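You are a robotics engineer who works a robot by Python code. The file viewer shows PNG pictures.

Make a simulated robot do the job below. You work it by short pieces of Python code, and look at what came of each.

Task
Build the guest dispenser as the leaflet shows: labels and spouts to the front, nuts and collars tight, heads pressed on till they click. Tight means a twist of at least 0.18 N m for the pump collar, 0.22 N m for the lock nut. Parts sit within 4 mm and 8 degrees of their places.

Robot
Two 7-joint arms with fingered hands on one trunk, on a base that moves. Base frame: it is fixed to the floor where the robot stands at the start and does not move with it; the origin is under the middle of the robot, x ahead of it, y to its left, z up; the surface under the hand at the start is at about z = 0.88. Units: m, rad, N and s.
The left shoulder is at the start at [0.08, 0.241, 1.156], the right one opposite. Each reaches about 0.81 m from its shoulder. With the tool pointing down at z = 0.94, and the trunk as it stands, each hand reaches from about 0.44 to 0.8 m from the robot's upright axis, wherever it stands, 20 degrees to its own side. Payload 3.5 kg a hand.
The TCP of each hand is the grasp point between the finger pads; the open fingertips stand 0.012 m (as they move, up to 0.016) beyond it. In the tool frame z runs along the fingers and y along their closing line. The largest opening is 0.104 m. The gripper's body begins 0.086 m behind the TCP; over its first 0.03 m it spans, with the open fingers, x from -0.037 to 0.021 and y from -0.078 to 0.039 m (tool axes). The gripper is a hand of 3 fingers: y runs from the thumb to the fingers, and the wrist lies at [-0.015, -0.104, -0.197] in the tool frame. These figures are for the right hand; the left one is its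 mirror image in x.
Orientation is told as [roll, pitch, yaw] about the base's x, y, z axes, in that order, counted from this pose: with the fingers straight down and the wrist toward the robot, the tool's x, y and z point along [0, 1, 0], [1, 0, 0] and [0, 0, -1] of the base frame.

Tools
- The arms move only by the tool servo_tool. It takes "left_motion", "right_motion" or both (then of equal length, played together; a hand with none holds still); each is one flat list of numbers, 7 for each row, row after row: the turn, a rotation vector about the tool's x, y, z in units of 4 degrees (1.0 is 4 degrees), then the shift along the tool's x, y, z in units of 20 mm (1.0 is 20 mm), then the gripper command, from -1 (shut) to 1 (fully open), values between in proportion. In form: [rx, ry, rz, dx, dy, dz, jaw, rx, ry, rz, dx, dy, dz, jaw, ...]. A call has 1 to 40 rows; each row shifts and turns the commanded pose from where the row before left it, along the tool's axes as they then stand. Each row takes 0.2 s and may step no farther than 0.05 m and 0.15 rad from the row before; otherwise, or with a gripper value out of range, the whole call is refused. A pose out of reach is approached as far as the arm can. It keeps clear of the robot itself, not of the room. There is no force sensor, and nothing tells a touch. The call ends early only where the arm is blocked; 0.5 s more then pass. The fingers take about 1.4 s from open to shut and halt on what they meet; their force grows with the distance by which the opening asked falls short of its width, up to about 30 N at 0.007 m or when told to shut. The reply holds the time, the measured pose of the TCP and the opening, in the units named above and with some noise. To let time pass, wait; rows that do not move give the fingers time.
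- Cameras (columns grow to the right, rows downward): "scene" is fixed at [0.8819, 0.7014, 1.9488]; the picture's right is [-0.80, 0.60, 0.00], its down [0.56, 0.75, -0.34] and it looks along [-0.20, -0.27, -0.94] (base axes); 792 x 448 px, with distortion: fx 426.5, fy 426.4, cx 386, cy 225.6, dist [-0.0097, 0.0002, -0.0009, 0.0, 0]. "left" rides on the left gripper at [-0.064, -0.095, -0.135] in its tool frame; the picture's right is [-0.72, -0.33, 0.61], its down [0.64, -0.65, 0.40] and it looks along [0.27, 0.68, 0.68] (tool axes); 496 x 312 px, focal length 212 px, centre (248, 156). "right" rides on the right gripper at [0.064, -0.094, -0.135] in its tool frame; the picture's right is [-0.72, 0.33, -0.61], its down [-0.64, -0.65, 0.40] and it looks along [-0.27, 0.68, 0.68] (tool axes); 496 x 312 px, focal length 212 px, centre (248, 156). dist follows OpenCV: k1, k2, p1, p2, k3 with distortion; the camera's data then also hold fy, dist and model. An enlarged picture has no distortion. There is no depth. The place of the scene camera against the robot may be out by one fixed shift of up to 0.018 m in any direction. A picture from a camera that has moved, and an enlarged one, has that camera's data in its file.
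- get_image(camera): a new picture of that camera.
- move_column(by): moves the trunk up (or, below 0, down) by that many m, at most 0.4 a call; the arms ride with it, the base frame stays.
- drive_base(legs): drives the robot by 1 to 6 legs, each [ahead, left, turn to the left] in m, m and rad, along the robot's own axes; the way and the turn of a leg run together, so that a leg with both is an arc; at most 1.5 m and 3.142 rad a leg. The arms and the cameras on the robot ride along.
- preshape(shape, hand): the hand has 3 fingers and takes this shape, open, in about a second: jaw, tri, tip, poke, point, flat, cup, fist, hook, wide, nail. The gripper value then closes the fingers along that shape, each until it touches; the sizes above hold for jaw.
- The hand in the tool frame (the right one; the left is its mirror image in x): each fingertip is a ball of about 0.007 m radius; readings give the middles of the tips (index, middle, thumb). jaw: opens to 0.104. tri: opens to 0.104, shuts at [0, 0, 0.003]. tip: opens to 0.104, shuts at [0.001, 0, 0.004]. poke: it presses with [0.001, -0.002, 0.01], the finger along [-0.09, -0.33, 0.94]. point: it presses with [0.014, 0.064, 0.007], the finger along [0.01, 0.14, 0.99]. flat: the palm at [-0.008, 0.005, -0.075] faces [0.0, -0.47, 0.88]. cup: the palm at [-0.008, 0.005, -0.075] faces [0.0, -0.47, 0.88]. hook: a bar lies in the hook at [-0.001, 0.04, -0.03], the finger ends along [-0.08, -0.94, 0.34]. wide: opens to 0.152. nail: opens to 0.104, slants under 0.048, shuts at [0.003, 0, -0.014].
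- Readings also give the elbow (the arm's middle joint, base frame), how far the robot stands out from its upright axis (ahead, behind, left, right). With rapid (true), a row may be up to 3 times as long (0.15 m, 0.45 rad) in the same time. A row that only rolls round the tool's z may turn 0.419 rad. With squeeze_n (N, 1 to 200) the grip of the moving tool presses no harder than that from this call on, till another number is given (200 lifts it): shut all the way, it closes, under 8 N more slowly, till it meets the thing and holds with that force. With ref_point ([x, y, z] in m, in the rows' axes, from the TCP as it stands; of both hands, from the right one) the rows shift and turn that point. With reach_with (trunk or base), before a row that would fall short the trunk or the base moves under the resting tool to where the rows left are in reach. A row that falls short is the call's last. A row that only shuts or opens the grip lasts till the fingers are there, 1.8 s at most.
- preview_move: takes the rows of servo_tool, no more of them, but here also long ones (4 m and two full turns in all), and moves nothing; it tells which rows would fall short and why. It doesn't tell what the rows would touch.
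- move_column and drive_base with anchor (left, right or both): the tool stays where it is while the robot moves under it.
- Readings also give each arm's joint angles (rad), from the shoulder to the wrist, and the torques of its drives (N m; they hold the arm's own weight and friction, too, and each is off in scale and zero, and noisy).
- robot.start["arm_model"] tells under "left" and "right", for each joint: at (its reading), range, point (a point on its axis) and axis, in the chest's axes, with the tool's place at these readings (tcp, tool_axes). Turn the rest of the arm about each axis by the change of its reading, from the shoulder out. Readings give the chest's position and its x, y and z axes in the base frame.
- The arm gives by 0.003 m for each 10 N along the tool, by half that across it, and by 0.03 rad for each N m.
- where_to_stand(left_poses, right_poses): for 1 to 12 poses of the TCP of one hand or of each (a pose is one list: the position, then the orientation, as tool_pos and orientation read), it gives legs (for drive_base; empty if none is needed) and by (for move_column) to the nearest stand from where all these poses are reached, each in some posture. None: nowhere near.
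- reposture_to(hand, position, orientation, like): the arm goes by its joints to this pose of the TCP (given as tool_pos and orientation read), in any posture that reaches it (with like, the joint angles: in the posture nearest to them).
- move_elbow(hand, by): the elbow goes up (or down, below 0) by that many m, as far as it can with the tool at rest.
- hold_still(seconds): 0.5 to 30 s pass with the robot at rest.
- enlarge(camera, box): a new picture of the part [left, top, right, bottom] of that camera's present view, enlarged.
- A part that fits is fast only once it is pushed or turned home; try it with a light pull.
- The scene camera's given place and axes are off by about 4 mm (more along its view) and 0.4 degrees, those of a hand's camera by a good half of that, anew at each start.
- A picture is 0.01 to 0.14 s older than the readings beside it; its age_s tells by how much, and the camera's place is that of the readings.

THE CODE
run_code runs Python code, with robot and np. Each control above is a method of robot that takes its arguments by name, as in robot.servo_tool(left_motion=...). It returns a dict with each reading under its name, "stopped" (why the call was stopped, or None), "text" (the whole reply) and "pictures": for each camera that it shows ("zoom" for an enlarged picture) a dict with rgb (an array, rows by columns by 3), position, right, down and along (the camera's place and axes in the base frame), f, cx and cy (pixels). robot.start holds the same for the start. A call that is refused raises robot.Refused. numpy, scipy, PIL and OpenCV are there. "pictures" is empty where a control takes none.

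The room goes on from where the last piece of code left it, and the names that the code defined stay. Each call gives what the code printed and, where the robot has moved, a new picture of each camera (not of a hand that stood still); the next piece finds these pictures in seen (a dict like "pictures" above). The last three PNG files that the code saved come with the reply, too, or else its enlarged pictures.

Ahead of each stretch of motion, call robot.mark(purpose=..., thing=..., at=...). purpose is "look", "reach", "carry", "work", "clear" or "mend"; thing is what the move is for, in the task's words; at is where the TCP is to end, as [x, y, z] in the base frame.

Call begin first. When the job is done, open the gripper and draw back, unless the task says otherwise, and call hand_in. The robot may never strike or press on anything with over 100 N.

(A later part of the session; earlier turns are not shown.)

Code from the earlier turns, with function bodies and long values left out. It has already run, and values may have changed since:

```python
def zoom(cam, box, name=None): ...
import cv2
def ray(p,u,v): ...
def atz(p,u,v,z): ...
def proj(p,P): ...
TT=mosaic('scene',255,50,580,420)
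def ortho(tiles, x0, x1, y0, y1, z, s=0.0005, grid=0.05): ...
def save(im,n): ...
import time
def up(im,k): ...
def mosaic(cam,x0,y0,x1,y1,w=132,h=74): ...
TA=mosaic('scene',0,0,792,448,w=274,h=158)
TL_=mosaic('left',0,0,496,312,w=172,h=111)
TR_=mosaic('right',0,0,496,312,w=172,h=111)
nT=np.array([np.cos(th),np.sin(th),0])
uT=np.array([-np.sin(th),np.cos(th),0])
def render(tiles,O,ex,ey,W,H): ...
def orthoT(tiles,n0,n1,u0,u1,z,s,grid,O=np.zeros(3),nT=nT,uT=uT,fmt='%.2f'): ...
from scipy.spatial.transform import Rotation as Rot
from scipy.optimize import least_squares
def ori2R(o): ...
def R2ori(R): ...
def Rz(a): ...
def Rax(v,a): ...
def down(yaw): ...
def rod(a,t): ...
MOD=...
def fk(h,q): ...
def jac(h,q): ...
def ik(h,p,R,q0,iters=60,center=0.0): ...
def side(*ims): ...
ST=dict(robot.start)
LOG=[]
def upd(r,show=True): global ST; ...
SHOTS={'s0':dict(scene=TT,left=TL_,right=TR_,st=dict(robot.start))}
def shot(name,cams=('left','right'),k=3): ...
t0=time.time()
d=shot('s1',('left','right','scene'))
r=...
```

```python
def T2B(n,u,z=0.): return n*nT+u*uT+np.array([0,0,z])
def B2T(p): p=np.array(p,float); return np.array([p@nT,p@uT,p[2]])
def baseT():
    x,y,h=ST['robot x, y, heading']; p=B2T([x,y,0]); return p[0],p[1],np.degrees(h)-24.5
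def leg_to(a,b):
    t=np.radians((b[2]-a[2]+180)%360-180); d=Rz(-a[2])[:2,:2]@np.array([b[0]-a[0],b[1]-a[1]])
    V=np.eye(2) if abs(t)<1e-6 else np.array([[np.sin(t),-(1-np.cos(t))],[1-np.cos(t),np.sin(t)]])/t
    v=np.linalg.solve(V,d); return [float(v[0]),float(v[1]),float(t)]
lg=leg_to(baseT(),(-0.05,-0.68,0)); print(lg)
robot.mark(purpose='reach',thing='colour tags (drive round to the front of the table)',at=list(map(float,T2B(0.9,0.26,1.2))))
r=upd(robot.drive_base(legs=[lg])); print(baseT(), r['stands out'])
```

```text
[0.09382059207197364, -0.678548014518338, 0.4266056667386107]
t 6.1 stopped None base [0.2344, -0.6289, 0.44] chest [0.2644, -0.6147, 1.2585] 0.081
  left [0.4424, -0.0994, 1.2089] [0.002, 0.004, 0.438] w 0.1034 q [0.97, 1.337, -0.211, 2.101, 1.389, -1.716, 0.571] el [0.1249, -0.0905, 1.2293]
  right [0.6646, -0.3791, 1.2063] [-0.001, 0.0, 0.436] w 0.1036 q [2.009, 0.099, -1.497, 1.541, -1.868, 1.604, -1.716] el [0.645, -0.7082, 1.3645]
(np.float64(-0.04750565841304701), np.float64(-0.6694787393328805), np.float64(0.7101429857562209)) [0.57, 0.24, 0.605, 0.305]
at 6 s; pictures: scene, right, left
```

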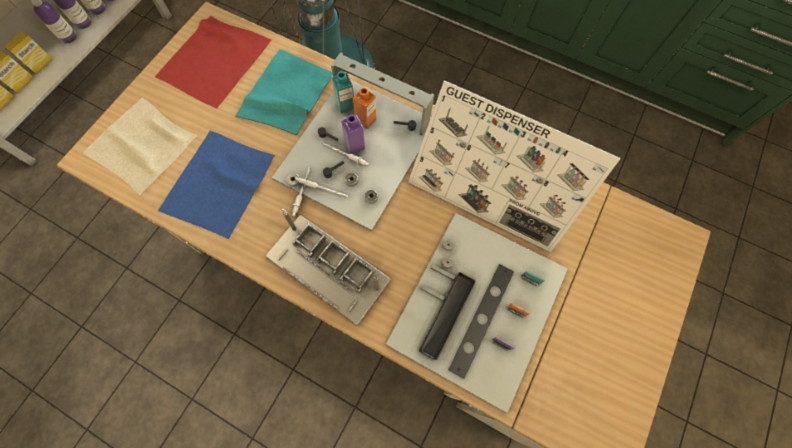

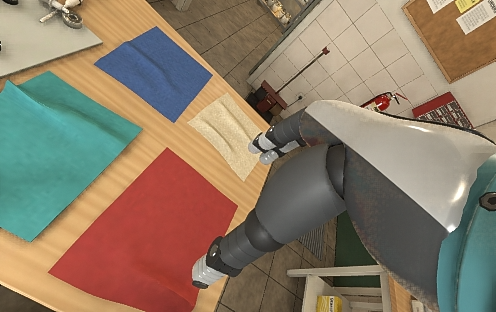

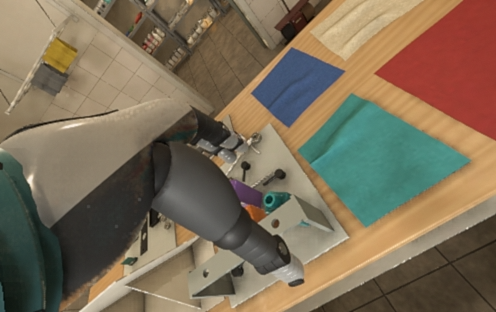

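```python
d=shot('s2',('left','right','scene'))
RT=Rz(24.5)
def Rdown(yawT): return down(yawT+24.5)
def chest_of(n,u,phi,z):
    pitch=0.0895-0.79*(z-1.2584)
    R=Rz(phi+24.5)@Rot.from_euler('y',pitch).as_matrix()
    return T2B(n,u,z)+Rz(phi+24.5)@np.array([0.364*np.sin(pitch),0,0]),R
def chest_now(): return np.array(ST['chest position']),Rot.from_matrix(np.array(ST['chest axes']).T).as_matrix()
def wrist(h,p,R): return p+R@np.array([-0.015 if h=='right' else 0.015,-0.104,-0.197])
def wd(h,ch,p,R): return np.linalg.norm(wrist(h,p,R)-(ch[0]+ch[1]@MOD[h]['pt'][1]))
KP=[(0.69,0.478,0.92,180),(0.875,0.478,0.92,180),(0.925,0.085,0.925,173),(0.905,-0.067,0.925,173),(0.84,0.413,0.895,270),(0.88,0.012,1.0,173),(0.713,0.257,0.895,220),(0.9,0.147,1.01,140),(0.9,0.147,1.01,225),(0.9,0.147,1.01,310),(0.865,-0.12,1.01,160),(0.865,-0.12,1.01,240),(0.865,-0.12,1.01,330),(0.875,0.334,0.9,270),(0.955,0.003,0.9,173)]
for stand in [(1.36,0.15,215,1.258),(1.38,0.10,215,1.258),(1.40,0.10,215,1.258),(1.36,0.05,200,1.258),(1.42,0.12,225,1.258)]:
    ch=chest_of(*stand); print(stand, B2T(ch[0]+ch[1]@MOD['right']['pt'][1]).round(3))
    print(np.round([wd('right',ch,T2B(*k[:3]),Rdown(k[3])) for k in KP],2))
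    q=np.array(ST['right_joint angles'])
    for k in KP:
        q2,e=ik('right',ch[1].T@(T2B(*k[:3])-ch[0]),ch[1].T@Rdown(k[3]),q,iters=100,center=0.2)
        if stand[0]==1.38: print('   ',k,q2.round(2),round(e,4),B2T(ch[0]+ch[1]@fk('right',q2)[2][3]).round(2))
```

```text
(1.36, 0.15, 215, 1.258) [1.179 0.317 1.256]
[0.45 0.3  0.3  0.44 0.44 0.36 0.43 0.3  0.24 0.37 0.51 0.44 0.57 0.38
 0.37]
(1.38, 0.1, 215, 1.258) [1.199 0.267 1.256]
[0.48 0.34 0.28 0.4  0.48 0.34 0.45 0.28 0.24 0.38 0.47 0.42 0.56 0.41
 0.34]
    (0.69, 0.478, 0.92, 180) [ 0.83  1.7  -1.39  1.38 -1.7   0.36 -2.6 ] 0.0 [1.03 0.52 1.27]
    (0.875, 0.478, 0.92, 180) [ 1.32  2.22 -1.98  2.08 -2.53  0.4  -1.99] 0.0 [1.18 0.57 1.3 ]
    (0.925, 0.085, 0.925, 173) [ 1.53  0.86 -1.99  2.34 -2.48  1.72 -0.81] 0.0 [0.9  0.32 1.22]
    (0.905, -0.067, 0.925, 173) [ 1.69  0.35 -2.05  1.81 -2.17  1.53 -0.8 ] 0.0 [0.91 0.16 1.25]
    (0.84, 0.413, 0.895, 270) [-0.6   1.99 -0.69  1.41 -2.66 -0.94 -2.56] 0.0 [0.97 0.45 1.32]
    (0.88, 0.012, 1.0, 173) [ 1.81  0.69 -1.96  2.11 -2.15  1.64 -0.94] 0.0 [0.9  0.27 1.28]
    (0.713, 0.257, 0.895, 220) [ 1.99  1.39 -2.54  1.58 -1.64  0.29 -2.97] 0.0029 [0.97 0.47 1.26]
    (0.9, 0.147, 1.01, 140) [ 1.84  0.97 -1.97  2.35 -1.97  1.9  -0.47] 0.0 [0.91 0.35 1.28]
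    (0.9, 0.147, 1.01, 225) [ 1.14  1.6  -1.28  2.48 -2.25  0.97 -2.23] 0.0 [1.01 0.5  1.25]
    (0.9, 0.147, 1.01, 310) [ 2.18  1.22 -2.54  2.48 -2.32  0.63 -2.97] 0.1865 [0.95 0.43 1.3 ]
    (0.865, -0.12, 1.01, 160) [ 1.84  0.19 -2.    1.46 -1.86  1.6  -0.9 ] 0.0 [0.94 0.12 1.3 ]
    (0.865, -0.12, 1.01, 240) [ 1.64  0.66 -1.71  1.75 -2.08  0.94 -2.3 ] 0.0 [0.9  0.25 1.25]
    (0.865, -0.12, 1.01, 330) [ 1.53  0.05 -2.54  0.06 -2.83 -1.73 -1.98] 0.1029 [0.96 0.09 1.19]
    (0.875, 0.334, 0.9, 270) [-0.47  2.07 -0.69  1.77 -2.61 -0.65 -2.59] 0.0 [0.97 0.44 1.35]
    (0.955, 0.003, 0.9, 173) [ 1.64  0.44 -2.15  2.11 -2.29  1.62 -0.56] 0.0 [0.91 0.19 1.24]
(1.4, 0.1, 215, 1.258) [1.219 0.267 1.256]
[0.5  0.36 0.29 0.41 0.49 0.35 0.47 0.29 0.26 0.4  0.48 0.43 0.57 0.43
 0.35]
(1.36, 0.05, 200, 1.258) [1.228 0.258 1.256]
[0.51 0.37 0.29 0.41 0.51 0.35 0.48 0.3  0.27 0.41 0.48 0.43 0.57 0.44
 0.34]
(1.42, 0.12, 225, 1.258) [1.213 0.253 1.256]
[0.5  0.36 0.28 0.4  0.5  0.34 0.47 0.28 0.26 0.4  0.47 0.42 0.56 0.43
 0.33]
at 6 s; pictures: 146_zoom.png, 147_zoom.png, 148_zoom.png
```

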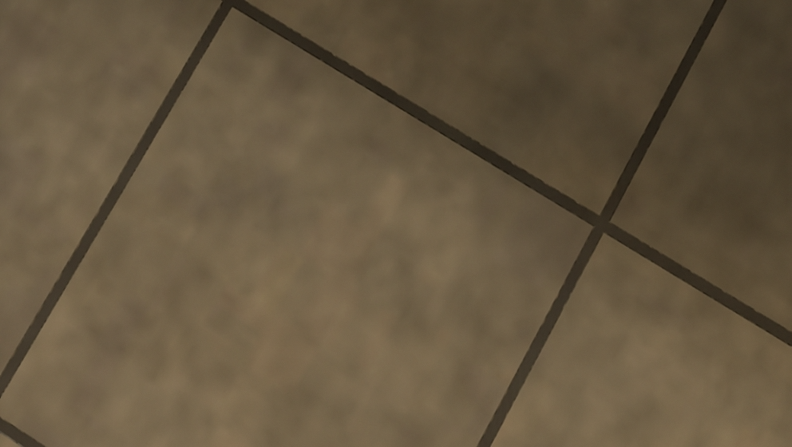

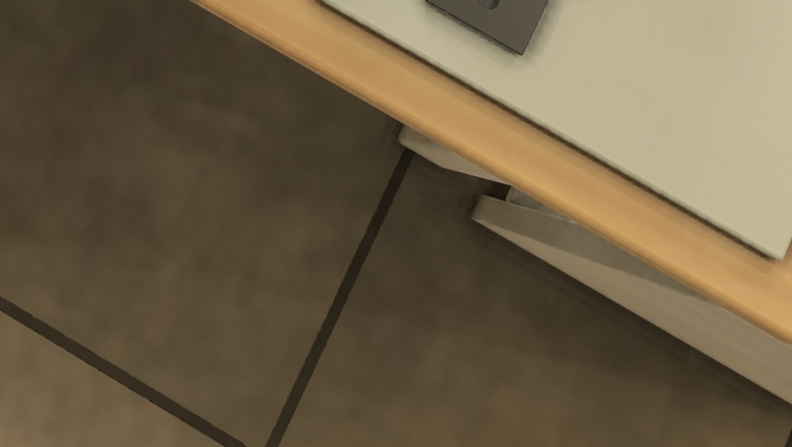

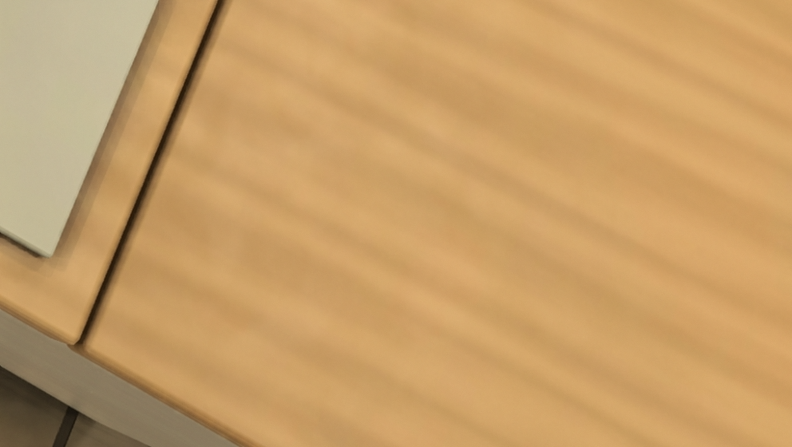

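```python
a=baseT(); W=[a,(0.69,-1.41,90),(1.43,-0.68,180),(1.42,0.11,212)]
legs=[leg_to(W[i],W[i+1]) for i in range(3)]; print(legs)
r=upd(robot.drive_base(legs=legs)); print(baseT(), r['stands out'])
```

```text
[[-0.009546164748151337, -1.1588471473617987, 1.5584019935335078], [-0.007853981633974248, -1.1545353001942489, 1.5707963267948966], [-0.21087091914382233, -0.7721496931558037, 0.5585053606381855]]
t 21.6 stopped None base [1.0786, 0.7168, -2.03] chest [1.0618, 0.6864, 1.2588] -0.04
  left [1.2457, 0.1732, 1.2103] [0.001, 0.001, -2.032] w 0.1034 q [0.97, 1.337, -0.211, 2.101, 1.389, -1.716, 0.571] el [1.494, 0.363, 1.2285]
  right [0.8962, 0.2537, 1.2061] [0.0, 0.002, -2.034] w 0.1036 q [2.009, 0.099, -1.497, 1.541, -1.868, 1.604, -1.716] el [0.7126, 0.5214, 1.3623]
(np.float64(1.2787363431034315), np.float64(0.20497210743528677), np.float64(-140.8104324115571)) [0.57, 0.24, 0.604, 0.306]
at 22 s; pictures: scene, right, left
```

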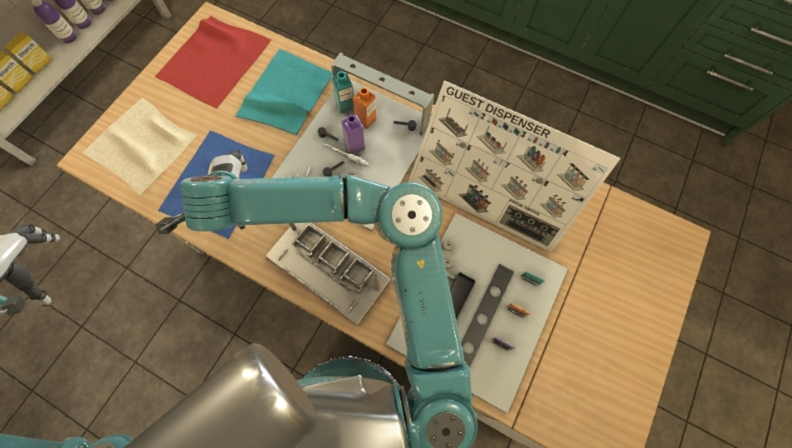

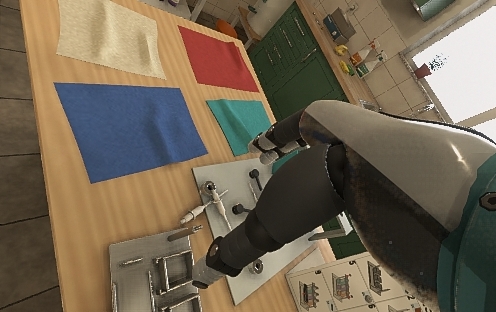

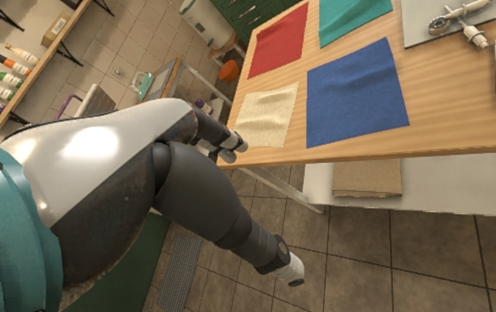

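```python
d=shot('s3',('left','right'))
def dot(): save(np.zeros((8,8,3),np.uint8),'dot.png')
lg=leg_to(baseT(),(1.42,0.12,212.3)); print(lg)
r=upd(robot.drive_base(legs=[lg])); print(baseT(), r['stands out'])
d=shot('s4',('left','right'))
dot()
```

```text
[-0.06505396020636332, 0.1515797816653697, -0.12024563845701425]
t 23.6 stopped None base [1.2378, 0.693, -2.145] chest [1.2203, 0.6689, 1.2579] -0.049
  left [1.3469, 0.1393, 1.2096] [0.002, 0.004, -2.139] w 0.1034 q [0.97, 1.337, -0.209, 2.101, 1.389, -1.716, 0.571] el [1.6163, 0.2986, 1.2317]
  right [1.0068, 0.2563, 1.2051] [0.0, 0.001, -2.14] w 0.1036 q [2.009, 0.099, -1.497, 1.541, -1.868, 1.604, -1.716] el [0.8529, 0.5461, 1.3652]
(np.float64(1.4137324782517589), np.float64(0.11729586495755176), np.float64(-147.39944705556158)) [0.57, 0.24, 0.604, 0.306]
at 24 s; pictures: scene, right, left, dot.png
```

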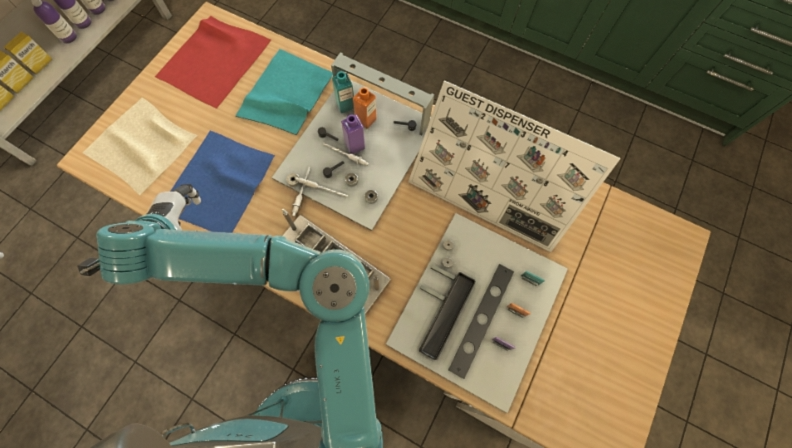

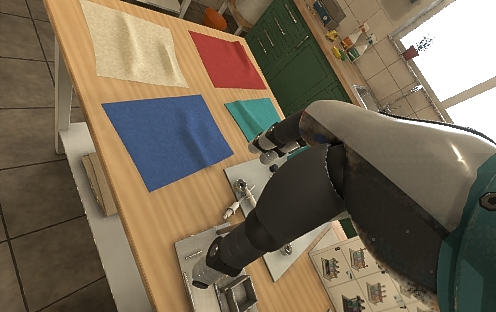

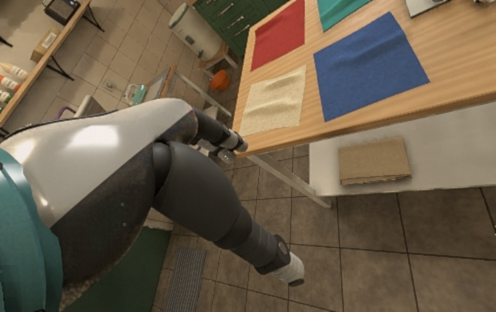

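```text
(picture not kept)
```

```python
CAL={c:np.zeros(6) for c in ('left','right','scene')}   # dpos (cam axes), drot (cam axes)
def camR(p): return Rot.from_matrix(np.array([p['right'],p['down'],p['along']]).T).as_matrix()
def corr(p,cam,cal=None):
    c=CAL[cam] if cal is None else cal
    R=camR(p); q=dict(p); q['position']=np.array(p['position'])+R@c[:3]; R2=R@Rot.from_rotvec(c[3:]).as_matrix()
    q['right'],q['down'],q['along']=R2.T; return q
def V(s,cam): return [corr(t,cam) for t in SHOTS[s][cam]]
def ncoord(tile,P):
    d=camR(tile).T@(np.array(P)-tile['position']); return d[:2]/d[2]
px={'b1':(891,225),'b2':(781,291),'b3':(864,425),'b4':(970,362),'t1':(970,412),'t2':(876,477),'t3':(1048,550),'r1':(1131,337),'r2':(1003,393),'r3':(1076,548),'c1':(1063,170),'c2':(932,213),'c3':(976,340),'c4':(1102,299),'T1':(1066,125),'T2':(1232,496),'mB1':(832,401),'mB2':(661,478),'mA1':(510,392),'mA2':(339,468),'mA3':(433,678),'mA4':(603,600)}
S0=TA[0]
FEAT={k:np.array([1.5-v[1]*0.0017,1.5-v[0]*0.0017,0.88]) for k,v in px.items()}
def lift(P,z): o=S0['position']; return o+(P-o)*(z-o[2])/(P[2]-o[2])
for k,(x,y,z0,z) in {'col1':(0.6328,0.2997,0.886,0.905),'col2':(0.646,0.2255,0.886,0.905),'col3':(0.776,0.129,0.886,0.905),'bP':(0.535,0.0675,0.886,1.02),'bO':(0.449,0.0105,0.886,1.02),'bT':(0.47,-0.078,0.886,1.02),'p2t':(0.686,0.2625,0.886,0.89),'p3t':(0.72,0.126,0.886,0.89),'p1t':(0.6455,0.0855,0.886,0.89),'nut1':(0.5843,0.5683,0.884,0.9),'nut2':(0.5525,0.5324,0.884,0.9),'barh':(0.536,0.6985,0.884,0.89),'bp1':(0.951,0.273,0.886,0.89),'bp2':(0.8635,0.557,0.886,0.89),'bp3':(0.729,0.515,0.886,0.89),'bp4':(0.818,0.2315,0.886,0.89)}.items():
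    FEAT[k]=lift(np.array([x,y,z0]),z)
REF=SHOTS['s2']['scene']+TA[:0]
TA2=TA
def patch(tiles,P,half,s): 
    n=int(2*half/s)+1; return render(tiles,P+np.array([half,half,0]),np.array([0,-s,0]),np.array([-s,0,0]),n,n)
REFRAY={k:ncoord(S0,P) for k,P in FEAT.items()}
def refpoint(k,z):
    c=corr(S0,'scene'); d=camR(c)@np.r_[REFRAY[k],1]; return c['position']+d*(z-c['position'][2])/d[2]
def nrm(im):
    im=cv2.GaussianBlur(im.astype(np.float32),(0,0),1.0); return im
def match(k,s,cam,search=0.035):
    big=k[0] in 'btrcTm' and k not in('col1','col2','col3','bP','bO','bT','barh') and not k.startswith('bp')
    half=0.02 if big else (0.012 if k[:3] in('col','nut','bar','bp1','bp2','bp3','bp4') else 0.011); sc=0.0005
    Pr=refpoint(k,FEAT[k][2])
    tl=[corr(t,'scene') for t in (TA if (big and k[0]!='m') else SHOTS['s2']['scene'])]
    ref=patch(tl,Pr,half,sc)
    tv=V(s,cam); im=patch(tv,FEAT[k],half+search,sc)
    if (im.sum(2)==0).mean()>0.5: return None
    res=cv2.matchTemplate(nrm(im),nrm(ref),cv2.TM_CCOEFF_NORMED); _,mx,_,(i,j)=cv2.minMaxLoc(res)
    if i in(0,res.shape[1]-1) or j in (0,res.shape[0]-1): return None
    di=0.5*(res[j,i-1]-res[j,i+1])/(res[j,i-1]-2*res[j,i]+res[j,i+1]); dj=0.5*(res[j-1,i]-res[j+1,i])/(res[j-1,i]-2*res[j,i]+res[j+1,i])
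    P=FEAT[k]+np.array([search-(j+dj)*sc,search-(i+di)*sc,0])
    if (im[j:j+ref.shape[0],i:i+ref.shape[1]].sum(2)==0).mean()>0.02: return None
    return mx,ncoord(tv[0],P),P
OBS={}
def domatch(shots,search,thr=0.85):
    for s in shots:
        for cam in ('left','right'):
            if cam not in SHOTS[s]: continue
            out=[]
            for k in FEAT:
                if k not in REFRAY: continue
                OBS.pop((s,cam,k),None)
                m=match(k,s,cam,search)
                if m and m[0]>thr: OBS[(s,cam,k)]=m[1]; out.append('%s(%.2f %+.0f %+.0f)'%(k,m[0],*(B2T(m[2]-FEAT[k])[:2]*1000)))
            print(s,cam,' '.join(out))
domatch(['s0','s1','s2','s3','s4'],0.035); dot()
```

```text
s0 left b2(0.99 -9 -22) col1(0.86 -18 -13) barh(0.91 -15 -8)
s0 right b1(0.98 -10 -11) b2(0.98 -9 -8) b3(0.99 -15 -8) t2(0.95 -15 -7) t3(0.97 -18 -12) c2(0.91 -11 -12) mB1(0.87 -5 -7) col1(0.86 -16 -4) bP(0.94 -13 -5) bO(0.87 -16 -5) p3t(0.86 -12 -6)
s1 left b2(0.99 -10 -22) b3(0.98 -17 -20) t2(0.94 -17 -21) mB2(0.87 -7 -14) col1(0.90 -18 -14) col2(0.91 -19 -15) bP(0.88 -17 -17) barh(0.92 -15 -9)
s1 right b1(0.98 -9 -10) b2(0.99 -9 -7) b3(0.99 -14 -7) t2(0.95 -14 -6) t3(0.98 -18 -9) mB1(0.89 -6 -6) mB2(0.87 -4 +1) col1(0.91 -15 -4) col2(0.92 -16 -5) bP(0.95 -13 -4) bO(0.86 -15 -4) bT(0.93 -16 -6) p3t(0.88 -12 -5)
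s2 left b1(0.99 -6 -17) b2(0.99 -6 -14) b3(0.98 -13 -13) b4(0.99 -13 -16) t1(0.93 -12 -15) t3(0.96 -17 -13) r2(0.99 -15 -17) c2(0.95 -6 -19) c3(0.97 -12 -17) bT(0.92 -16 -9) barh(0.92 -11 -6)
s2 right b1(0.99 -14 -4) b2(0.99 -13 -1) b3(0.97 -17 -1) b4(0.99 -18 -3) t1(0.88 -16 -2) t3(0.90 -21 -1) r1(0.99 -21 -7) r2(0.98 -19 -4) r3(0.98 -24 -3) c2(0.93 -16 -5) c3(0.96 -17 -4) c4(0.97 -20 -7)
s3 left b1(1.00 -26 -10) b2(0.99 -25 -7) b3(0.98 -32 -7) b4(1.00 -33 -10) t1(0.95 -36 -9) r1(0.99 -38 -17) r2(0.99 -35 -11) c2(0.97 -28 -12) c3(0.98 -33 -11) c4(0.99 -35 -17) T1(0.93 -30 -17)
s3 right b1(0.99 -16 -16) b2(0.99 -15 -13) b3(0.99 -18 -13) b4(1.00 -20 -16) t1(0.97 -21 -15) t2(0.90 -20 -11) t3(0.96 -26 -15) r1(0.99 -22 -21) r2(0.99 -20 -16) r3(0.98 -25 -15) c2(0.97 -17 -18) c3(0.98 -19 -16) c4(0.99 -21 -21) T2(0.88 -26 -20) mB1(0.92 -19 -13) p3t(0.92 -18 -11) p1t(0.87 -20 -11)
s4 left b1(0.99 -26 -8) b2(0.99 -25 -5) b3(0.96 -31 -5) b4(0.99 -32 -8) t1(0.92 -35 -6) r1(0.99 -35 -13) r2(0.99 -33 -9) c2(0.97 -28 -9) c3(0.97 -31 -8) c4(0.99 -34 -13) T2(0.88 -42 -15)
s4 right b1(1.00 -16 -16) b2(1.00 -16 -13) b3(0.99 -20 -14) b4(1.00 -21 -16) t1(0.94 -23 -15) t3(0.96 -29 -15) r1(0.99 -23 -22) r2(0.98 -22 -17) r3(0.98 -27 -17) c2(0.98 -18 -18) c3(0.98 -21 -17) c4(1.00 -22 -21) T2(0.88 -27 -21) mB2(0.88 -20 -4)
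at 24 s; pictures: dot.png
```

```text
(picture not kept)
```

```python
SHOTCOR={}
def BA(verbose=True,sig_shot=(0.0005,0.001),manual_w=1.0):
    keys=sorted({k for (_,_,k) in OBS}); views=sorted({(s,c) for (s,c,_) in OBS})
    cams=['left','right','scene']
    x0=np.r_[np.concatenate([CAL[c] for c in cams]),np.concatenate([FEAT[k] for k in keys]),np.zeros(6*len(views))]
    Rv={v:camR(SHOTS[v[0]][v[1]][0]) for v in views}; pv={v:np.array(SHOTS[v[0]][v[1]][0]['position']) for v in views}
    Rs=camR(S0); ps=np.array(S0['position']); ol=list(OBS.items()); ki={k:i for i,k in enumerate(keys)}; vi={v:i for i,v in enumerate(views)}
    ok=np.array([ki[o[0][2]] for o in ol]); ov=np.array([vi[o[0][:2]] for o in ol]); om=np.array([o[1] for o in ol])
    rk=[k for k in keys if k in REFRAY]; ri=np.array([ki[k] for k in rk]); rm=np.array([REFRAY[k] for k in rk])
    def parts(x):
        cal={c:x[6*i:6*i+6] for i,c in enumerate(cams)}; F=x[18:18+3*len(keys)].reshape(-1,3); D=x[18+3*len(keys):].reshape(-1,6)
        cc=np.array([cal[v[1]] for v in views])+D
        RR=np.array([Rv[v] for v in views]); pp=np.array([pv[v] for v in views])+np.einsum('vij,vj->vi',RR,cc[:,:3]); RR=RR@Rot.from_rotvec(cc[:,3:]).as_matrix()
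        d=np.einsum('oji,oj->oi',RR[ov],F[ok]-pp[ov]); e1=(d[:,:2]/d[:,2:]-om)*d[:,2:]
        c=cal['scene']; d=(F[ri]-ps-Rs@c[:3])@(Rs@Rot.from_rotvec(c[3:]).as_matrix()); e2=(d[:,:2]/d[:,2:]-rm)*d[:,2:]
        return cal,F,D,e1,e2
    def res(x):
        cal,F,D,e1,e2=parts(x)
        rob=lambda e: e/np.sqrt(np.sqrt(1+(e/1.5)**2))
        pr=[cal['left']/np.r_[[.0025]*3,[.004]*3],cal['right']/np.r_[[.0025]*3,[.004]*3],cal['scene']/np.r_[[.012]*3,[.007]*3],(D/np.r_[[sig_shot[0]]*3,[sig_shot[1]]*3]).ravel(),(F-x0[18:18+3*len(keys)].reshape(-1,3)).ravel()/0.1]
        return np.concatenate([rob(e1.ravel()/0.0005),rob(e2.ravel()/0.0005)]+pr+[f(cal) for f in EXTRA])
    sol=least_squares(res,x0,x_scale=0.001)
    cal,F,D,e1,e2=parts(sol.x)
    for c in cams: CAL[c]=cal[c].copy()
    for k,P in zip(keys,F): FEAT[k]=P.copy()
    for v,dd in zip(views,D): SHOTCOR[v]=dd
    sd=np.sqrt(np.diag(np.linalg.inv(sol.jac.T@sol.jac)))
    if verbose:
        for i,c in enumerate(cams): print(c,(CAL[c]*1000).round(1),'sd',(sd[6*i:6*i+6]*1000).round(1))
        print('rms mm',(np.sqrt((e1**2).mean())*1000).round(2),(np.sqrt((e2**2).mean())*1000).round(2))
        print('big',[(o[0],(e*1000).round(1).tolist()) for o,e in zip(ol,e1) if np.linalg.norm(e)>0.0017])
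        if verbose>1:
            for v,dd in zip(views,D): print(v,(dd*1000).round(1))
    return keys
EXTRA=[]
BA(False); domatch(['s0','s1','s2','s3','s4'],0.006,0.87); keys=BA(2)
for k in keys: print(k,B2T(FEAT[k]).round(4),sum(1 for o in OBS if o[2]==k))
dot()
```

```text
s0 left b2(0.99 -1 +1) barh(0.91 -0 +0)
s0 right b1(0.99 +0 -1) b2(0.99 +0 -0) b3(0.99 -0 -1) t2(0.96 -0 -1) t3(0.96 +1 -1) c2(0.91 -0 -0) bP(0.94 -0 -0) p3t(0.87 -0 -0)
s1 left b2(0.99 +0 -1) b3(0.98 +0 -0) t2(0.94 -0 -2) col1(0.89 -0 -0) col2(0.91 -0 -0) bP(0.88 -0 -1) barh(0.92 -1 -0)
s1 right b1(0.98 +2 -1) b2(0.99 +2 -0) b3(0.99 +2 -1) t2(0.95 +2 -0) t3(0.98 +1 -1) mB1(0.89 +1 -0) col1(0.91 +1 -0) col2(0.93 +1 -0) bP(0.95 +1 -0) bT(0.93 +1 -0) p3t(0.88 +1 -0)
s2 left b1(0.99 +0 -0) b2(0.99 +0 -1) b3(0.98 +0 -0) b4(0.99 -0 -0) t1(0.93 -0 -0) t3(0.96 -0 +1) r2(0.99 +0 -0) c2(0.95 +1 -0) c3(0.98 +0 -0) bT(0.92 -0 -0) barh(0.92 +0 +0)
s2 right b1(0.99 -1 +0) b2(0.99 -1 -0) b3(0.98 -0 +1) b4(0.99 -1 +1) t1(0.88 -0 -0) t3(0.91 -0 -0) r1(0.99 -1 +1) r2(0.98 -1 +0) r3(0.98 -0 +1) c2(0.93 -2 +0) c3(0.97 -1 +0) c4(0.98 -1 +1)
s3 left b1(1.00 -1 -1) b2(0.99 -1 -1) b3(0.98 -1 -1) b4(1.00 -2 -1) t1(0.95 -2 -0) r1(0.99 -2 -1) r2(0.99 -2 -1) c2(0.97 -1 -1) c3(0.98 -1 -1) c4(0.99 -2 -2) T1(0.93 -1 -1) T2(0.90 -4 -2)
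s3 right b1(1.00 +0 +0) b2(0.99 +0 +1) b3(0.99 +1 +1) b4(1.00 +0 +0) t1(0.97 +0 +1) t2(0.91 +1 +1) t3(0.96 +1 +1) r1(0.99 +0 +0) r2(0.99 +0 +1) r3(0.98 +1 +1) c2(0.97 +0 +0) c3(0.98 +0 +0) c4(0.99 +0 +1) T2(0.88 +0 +1) mB1(0.93 +0 -1) p3t(0.91 +0 +0) p1t(0.87 +0 -0)
s4 left b1(1.00 +0 +0) b2(0.99 +0 -0) b3(0.96 +1 -0) b4(0.99 +1 +0) t1(0.92 +1 +0) r1(0.99 +1 +1) r2(0.99 +1 +0) c2(0.97 +0 +0) c3(0.97 +1 +0) c4(0.99 +1 +1) T2(0.88 +3 +1)
s4 right b1(1.00 +1 -0) b2(0.99 +0 +0) b3(0.99 -0 -0) b4(1.00 +0 -0) t1(0.95 -0 +0) t3(0.96 -0 +0) r1(0.99 +1 -1) r2(0.99 +0 -0) r3(0.98 +0 -1) c2(0.98 +0 -0) c3(0.98 +0 -0) c4(1.00 +1 -0) T2(0.88 +0 -0) mB2(0.88 -0 +1)
left [-2.9  1.6  1.8 -3.4  1.   2.1] sd [1.3 1.2 1.4 1.3 1.1 1.3]
right [ 1.7  0.8  1.3 -2.6  3.2 -0.7] sd [1.3 1.  1.4 1.1 1.1 1.3]
scene [ -3.2 -13.5  -1.7   4.3   4.1   5.4] sd [1.8 1.8 2.4 1.2 1.4 1.5]
rms mm 0.24 0.14
big []
('s0', 'left') [-0.  -0.1 -0.   0.3 -0.1 -0.2]
('s0', 'right') [-0.1 -0.  -0.1  0.1 -0.4  0.2]
('s1', 'left') [-0.1  0.   0.3 -0.1 -0.2  0.4]
('s1', 'right') [-0.2  0.6 -0.1 -0.7 -0.6 -0.1]
('s2', 'left') [-0.1 -0.1  0.2 -0.3  0.1  0. ]
('s2', 'right') [ 0.2 -0.1 -0.1  0.4  0.8 -0.3]
('s3', 'left') [ 0.3  0.2 -0.1 -0.9  0.6  0. ]
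('s3', 'right') [ 0.1 -0.3 -0.1  0.4  0.2 -0.2]
('s4', 'left') [-0.2  0.1 -0.3  0.8 -0.3 -0.1]
('s4', 'right') [ 0.  -0.2  0.4 -0.3  0.2  0.4]
T1 [ 1.021  -0.8249  0.8884] 1
T2 [ 0.3247 -0.8251  0.8826] 4
b1 [ 0.9917 -0.4867  0.8847] 8
b2 [ 0.9687 -0.2697  0.8843] 10
b3 [ 0.7013 -0.3027  0.8843] 9
b4 [ 0.7227 -0.5113  0.8847] 6
bP [ 0.5699 -0.1127  1.0254] 3
bT [ 0.4644 -0.2048  1.0253] 2
barh [0.7642 0.4066 0.892 ] 3
c2 [ 0.9805 -0.5585  0.885 ] 7
c3 [ 0.7529 -0.5361  0.885 ] 6
c4 [ 0.7256 -0.7611  0.8848] 5
col1 [0.6892 0.0068 0.9067] 2
col2 [ 0.67   -0.0654  0.9064] 2
mB1 [ 0.7634 -0.2673  0.8903] 2
mB2 [0.7671 0.0511 0.8912] 1
p1t [ 0.606  -0.1956  0.8953] 1
p3t [ 0.691  -0.1895  0.8957] 3
r1 [ 0.646  -0.779   0.8848] 5
r2 [ 0.6511 -0.5409  0.8844] 6
r3 [ 0.3583 -0.543   0.8853] 3
t1 [ 0.6463 -0.4743  0.8867] 6
t2 [ 0.6126 -0.2832  0.8859] 4
t3 [ 0.3777 -0.4958  0.8884] 6
at 24 s; pictures: dot.png
```

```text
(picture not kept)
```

```python
SC=V('s2','scene')
def Dframe(n,u,ang):
    global DO,Df,Dr,DANG
    DO=T2B(n,u,0); DANG=ang; Df=Rz(ang)@nT; Dr=Rz(ang)@uT
Dframe(0.880,0.004,-7.2)
def D2B(f,r,z): return DO+f*Df+r*Dr+np.array([0,0,z])
def B2D(p): p=np.array(p)-DO; return np.array([p@Df,p@Dr,p[2]])
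def orthoD(tiles,f0,f1,r0,r1,z,s,grid=0.02): return orthoT(tiles,f0,f1,r0,r1,z,s,grid,O=DO,nT=Df,uT=Dr,fmt='%.2f')
save(np.vstack([orthoD(SC,-0.045,0.12,-0.17,0.17,z,0.00022) for z in (0.892,0.925)]),'a.png')
save(np.vstack([orthoD(V(s,'right'),-0.045,0.12,-0.17,0.17,0.925,0.0003) for s in ('s3','s1')]),'b.png')
```

```text
at 24 s; pictures: a.png, b.png
```

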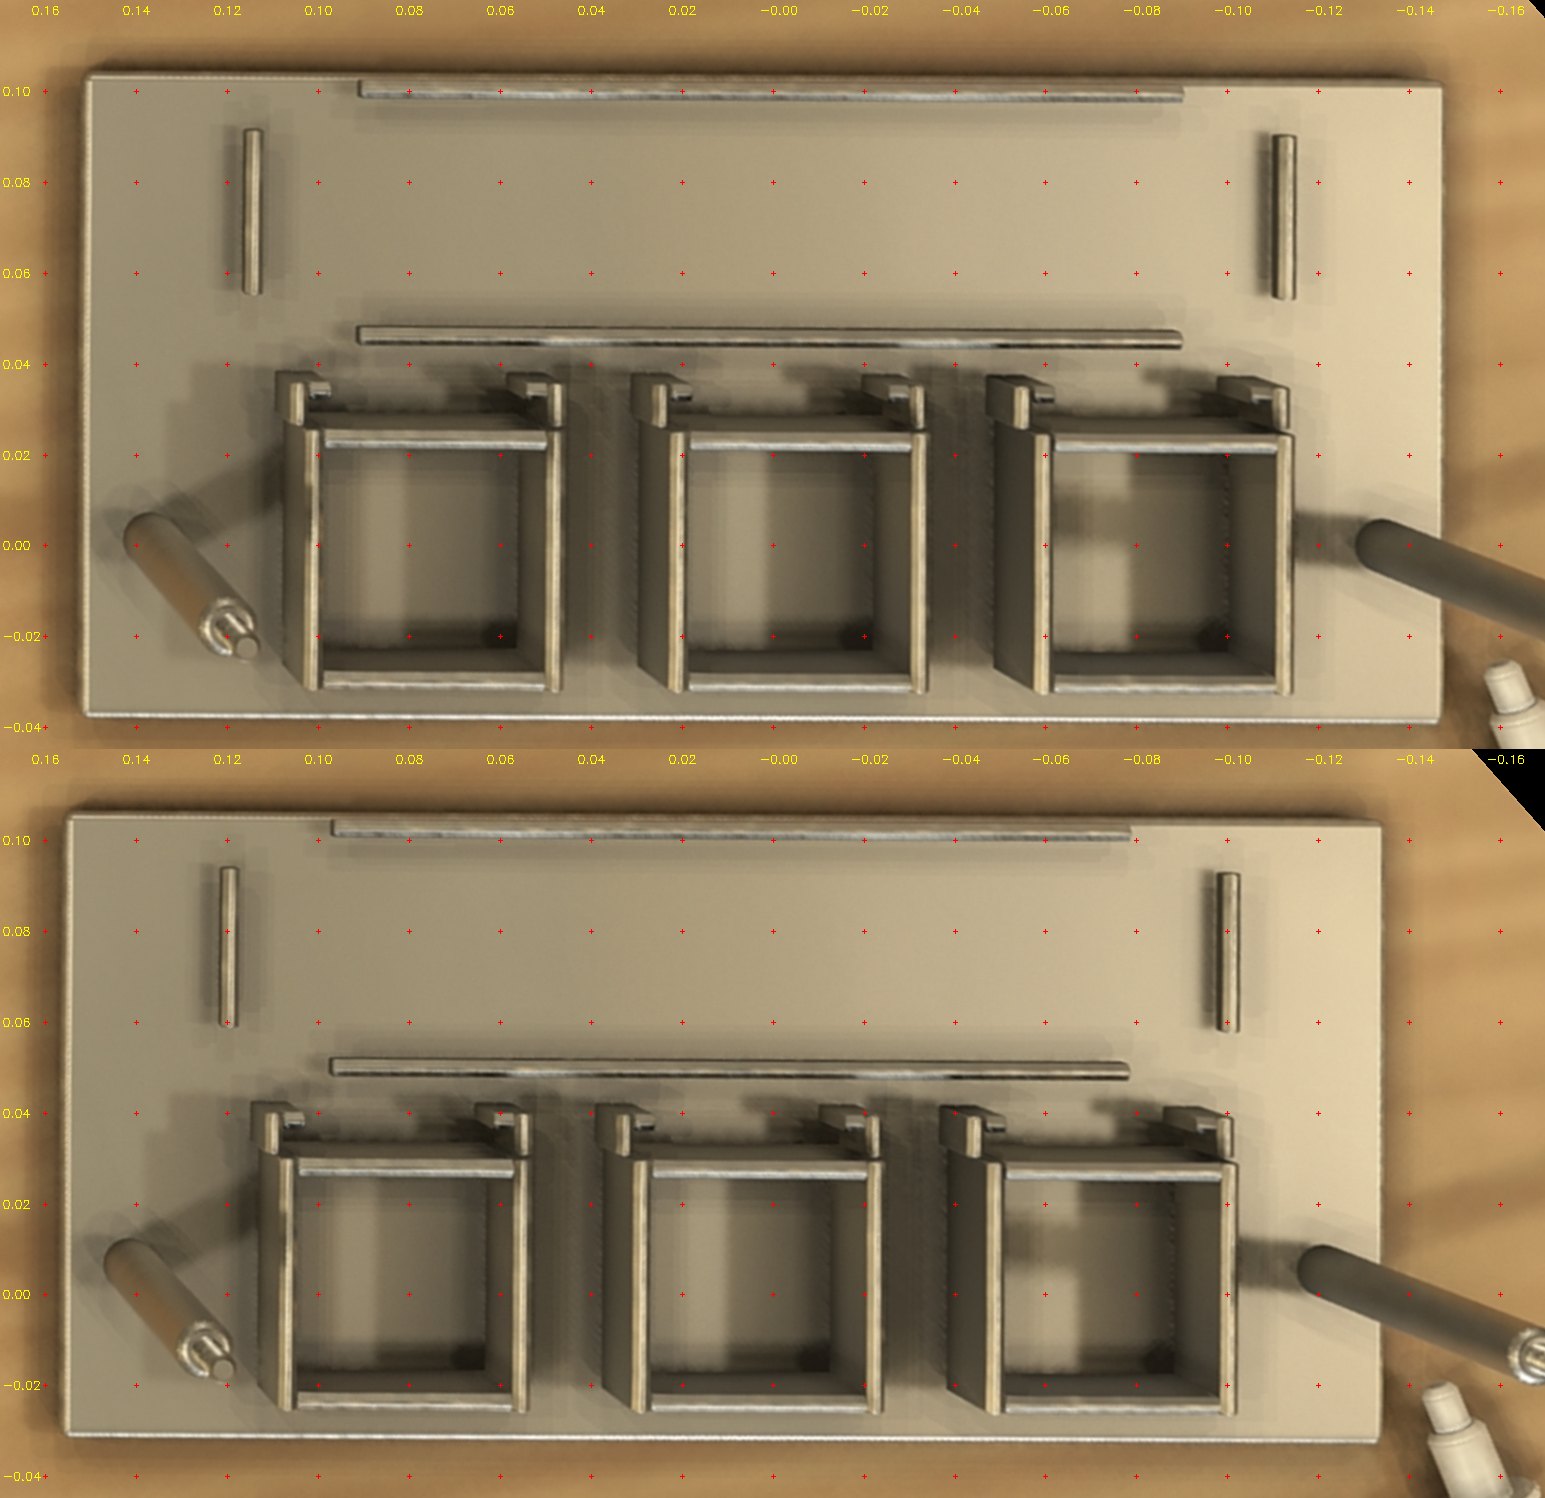

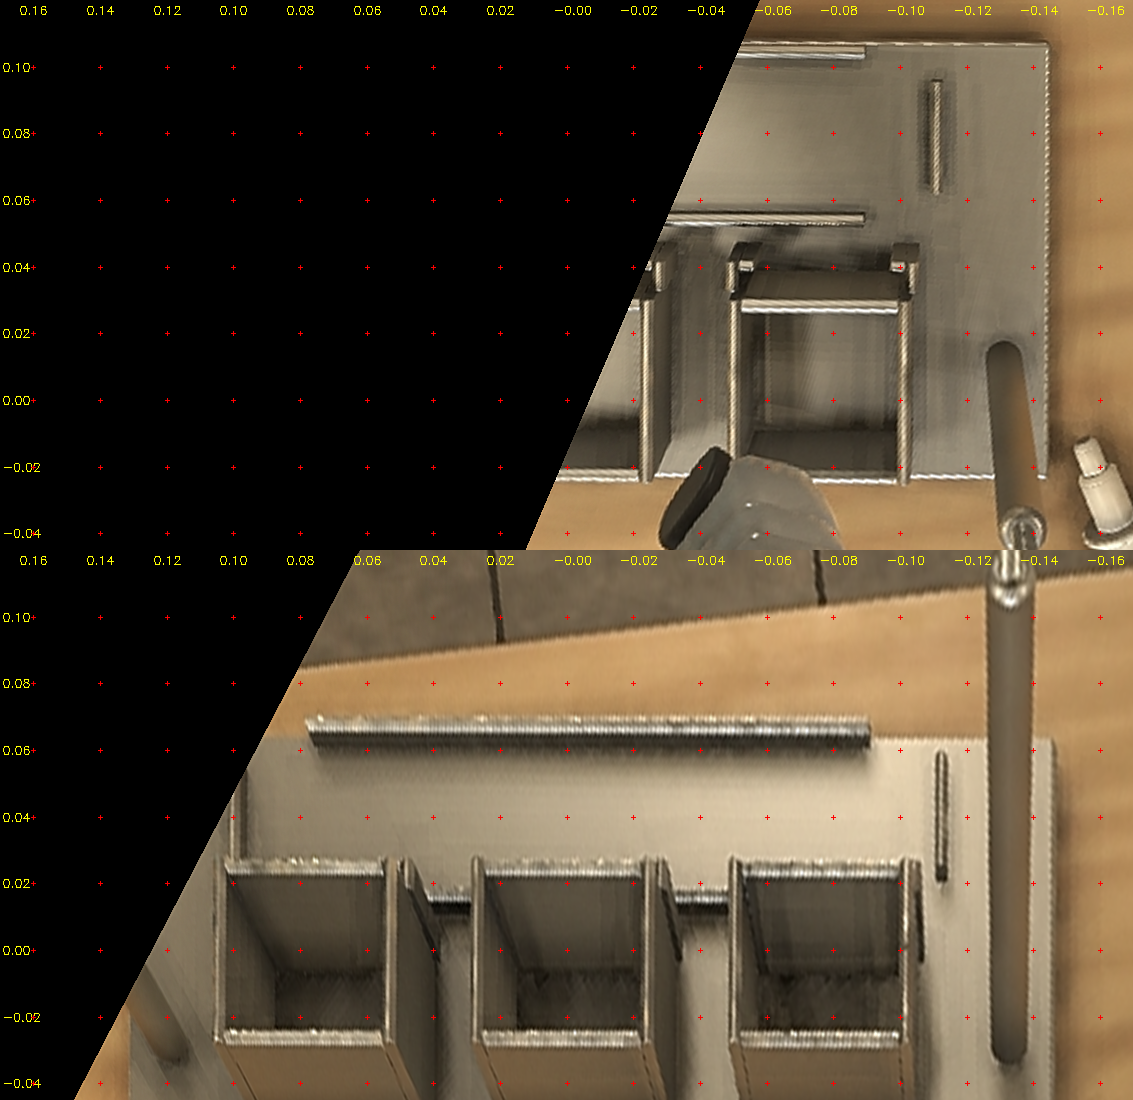

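```python
c=D2B(0.001,0.002,0); c=B2T(c); Dframe(c[0],c[1],-7.55)
def vcam(tiles,P,half,N=600,upv=(0,0,1),asp=1.0):
    o=np.array(tiles[0]['position']); a=np.array(P)-o; d=np.linalg.norm(a); a/=d
    r=np.cross(a,upv); r/=np.linalg.norm(r); dn=np.cross(a,r); s=2*half/N; H=int(N*asp)
    im=render(tiles,np.array(P)-r*s*N/2-dn*s*H/2,r*s,dn*s,N,H).copy()
    return dict(rgb=im,position=o,right=r,down=dn,along=a,f=d/s,cx=N/2,cy=H/2)
def draw(v,lines,col=(255,0,0),im=None):
    im=v['rgb'].copy() if im is None else im
    for L in lines:
        q=proj(v,L); cv2.polylines(im,[np.round(q*16).astype(np.int32)],False,col,1,cv2.LINE_AA,4)
    return im
def circ(c,r,R=np.eye(3),n=48):
    t=np.linspace(0,2*np.pi,n+1); return np.array(c)+(np.stack([np.cos(t),np.sin(t),0*t],1)*r)@R.T
def boxl(F,a,b,top=False):
    (x0,y0,z0),(x1,y1,z1)=a,b; cs=[(x0,y0),(x1,y0),(x1,y1),(x0,y1),(x0,y0)]
    L=[np.array([F(x,y,z1) for x,y in cs])]
    if not top: L+=[np.array([F(x,y,z0) for x,y in cs])]+[np.array([F(x,y,z0),F(x,y,z1)]) for x,y in cs[:4]]
    return L
def tri(obs):
    A=np.zeros((3,3));b=np.zeros(3);rs=[]
    for p,u,v in obs:
        o,d=ray(p,u,v); M=np.eye(3)-np.outer(d,d); A+=M;b+=M@o; rs.append((o,M))
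    P=np.linalg.solve(A,b); return P,[round(float(np.linalg.norm(M@(P-o)))*1000,2) for o,M in rs]
def zat(cam,P,half,maxk=6):
    # enlarged tiles round a 3D point, corrected
    p=robot.get_image(camera=cam)['pictures'][cam]; p=corr(p,cam); Wd,Hd=(792,448) if cam=='scene' else (496,312)
    o=p['position']; a=np.array(P)-o; a/=np.linalg.norm(a); e1=np.cross(a,[0.3,0.5,0.8]); e1/=np.linalg.norm(e1); e2=np.cross(a,e1)
    q=proj(p,[np.array(P)+1.42*half*(np.cos(t)*e1+np.sin(t)*e2) for t in np.linspace(0,6.28,16)])
    x0,y0=np.maximum(q.min(0),0); x1,y1=np.minimum(q.max(0),[Wd,Hd])
    k=maxk
    while True:
        w,h=Wd/k,Hd/k; m=0.08
        nx=int(np.ceil(max(x1-x0-w,0)/(w*(1-m))))+1; ny=int(np.ceil(max(y1-y0-h,0)/(h*(1-m))))+1
        if nx*ny<=12: break
        k*=0.9
    tl=[]
    for y in (np.linspace(y0,y1-h,ny) if ny>1 else [(y0+y1-h)/2]):
        for x in (np.linspace(x0,x1-w,nx) if nx>1 else [(x0+x1-w)/2]):
            x=float(np.clip(x,0,Wd-w-1e-6));y=float(np.clip(y,0,Hd-h-1e-6)); tl.append(corr(zoom(cam,[x,y,x+w,y+h]),cam))
    return tl
save(side(*[orthoT(t,0.66,0.92,0.42,0.53,0.925,0.00025,0.02) for t in (SC,V('s0','left'),V('s1','left'))]),'a.png')
```

```text
at 24 s; pictures: a.png
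```

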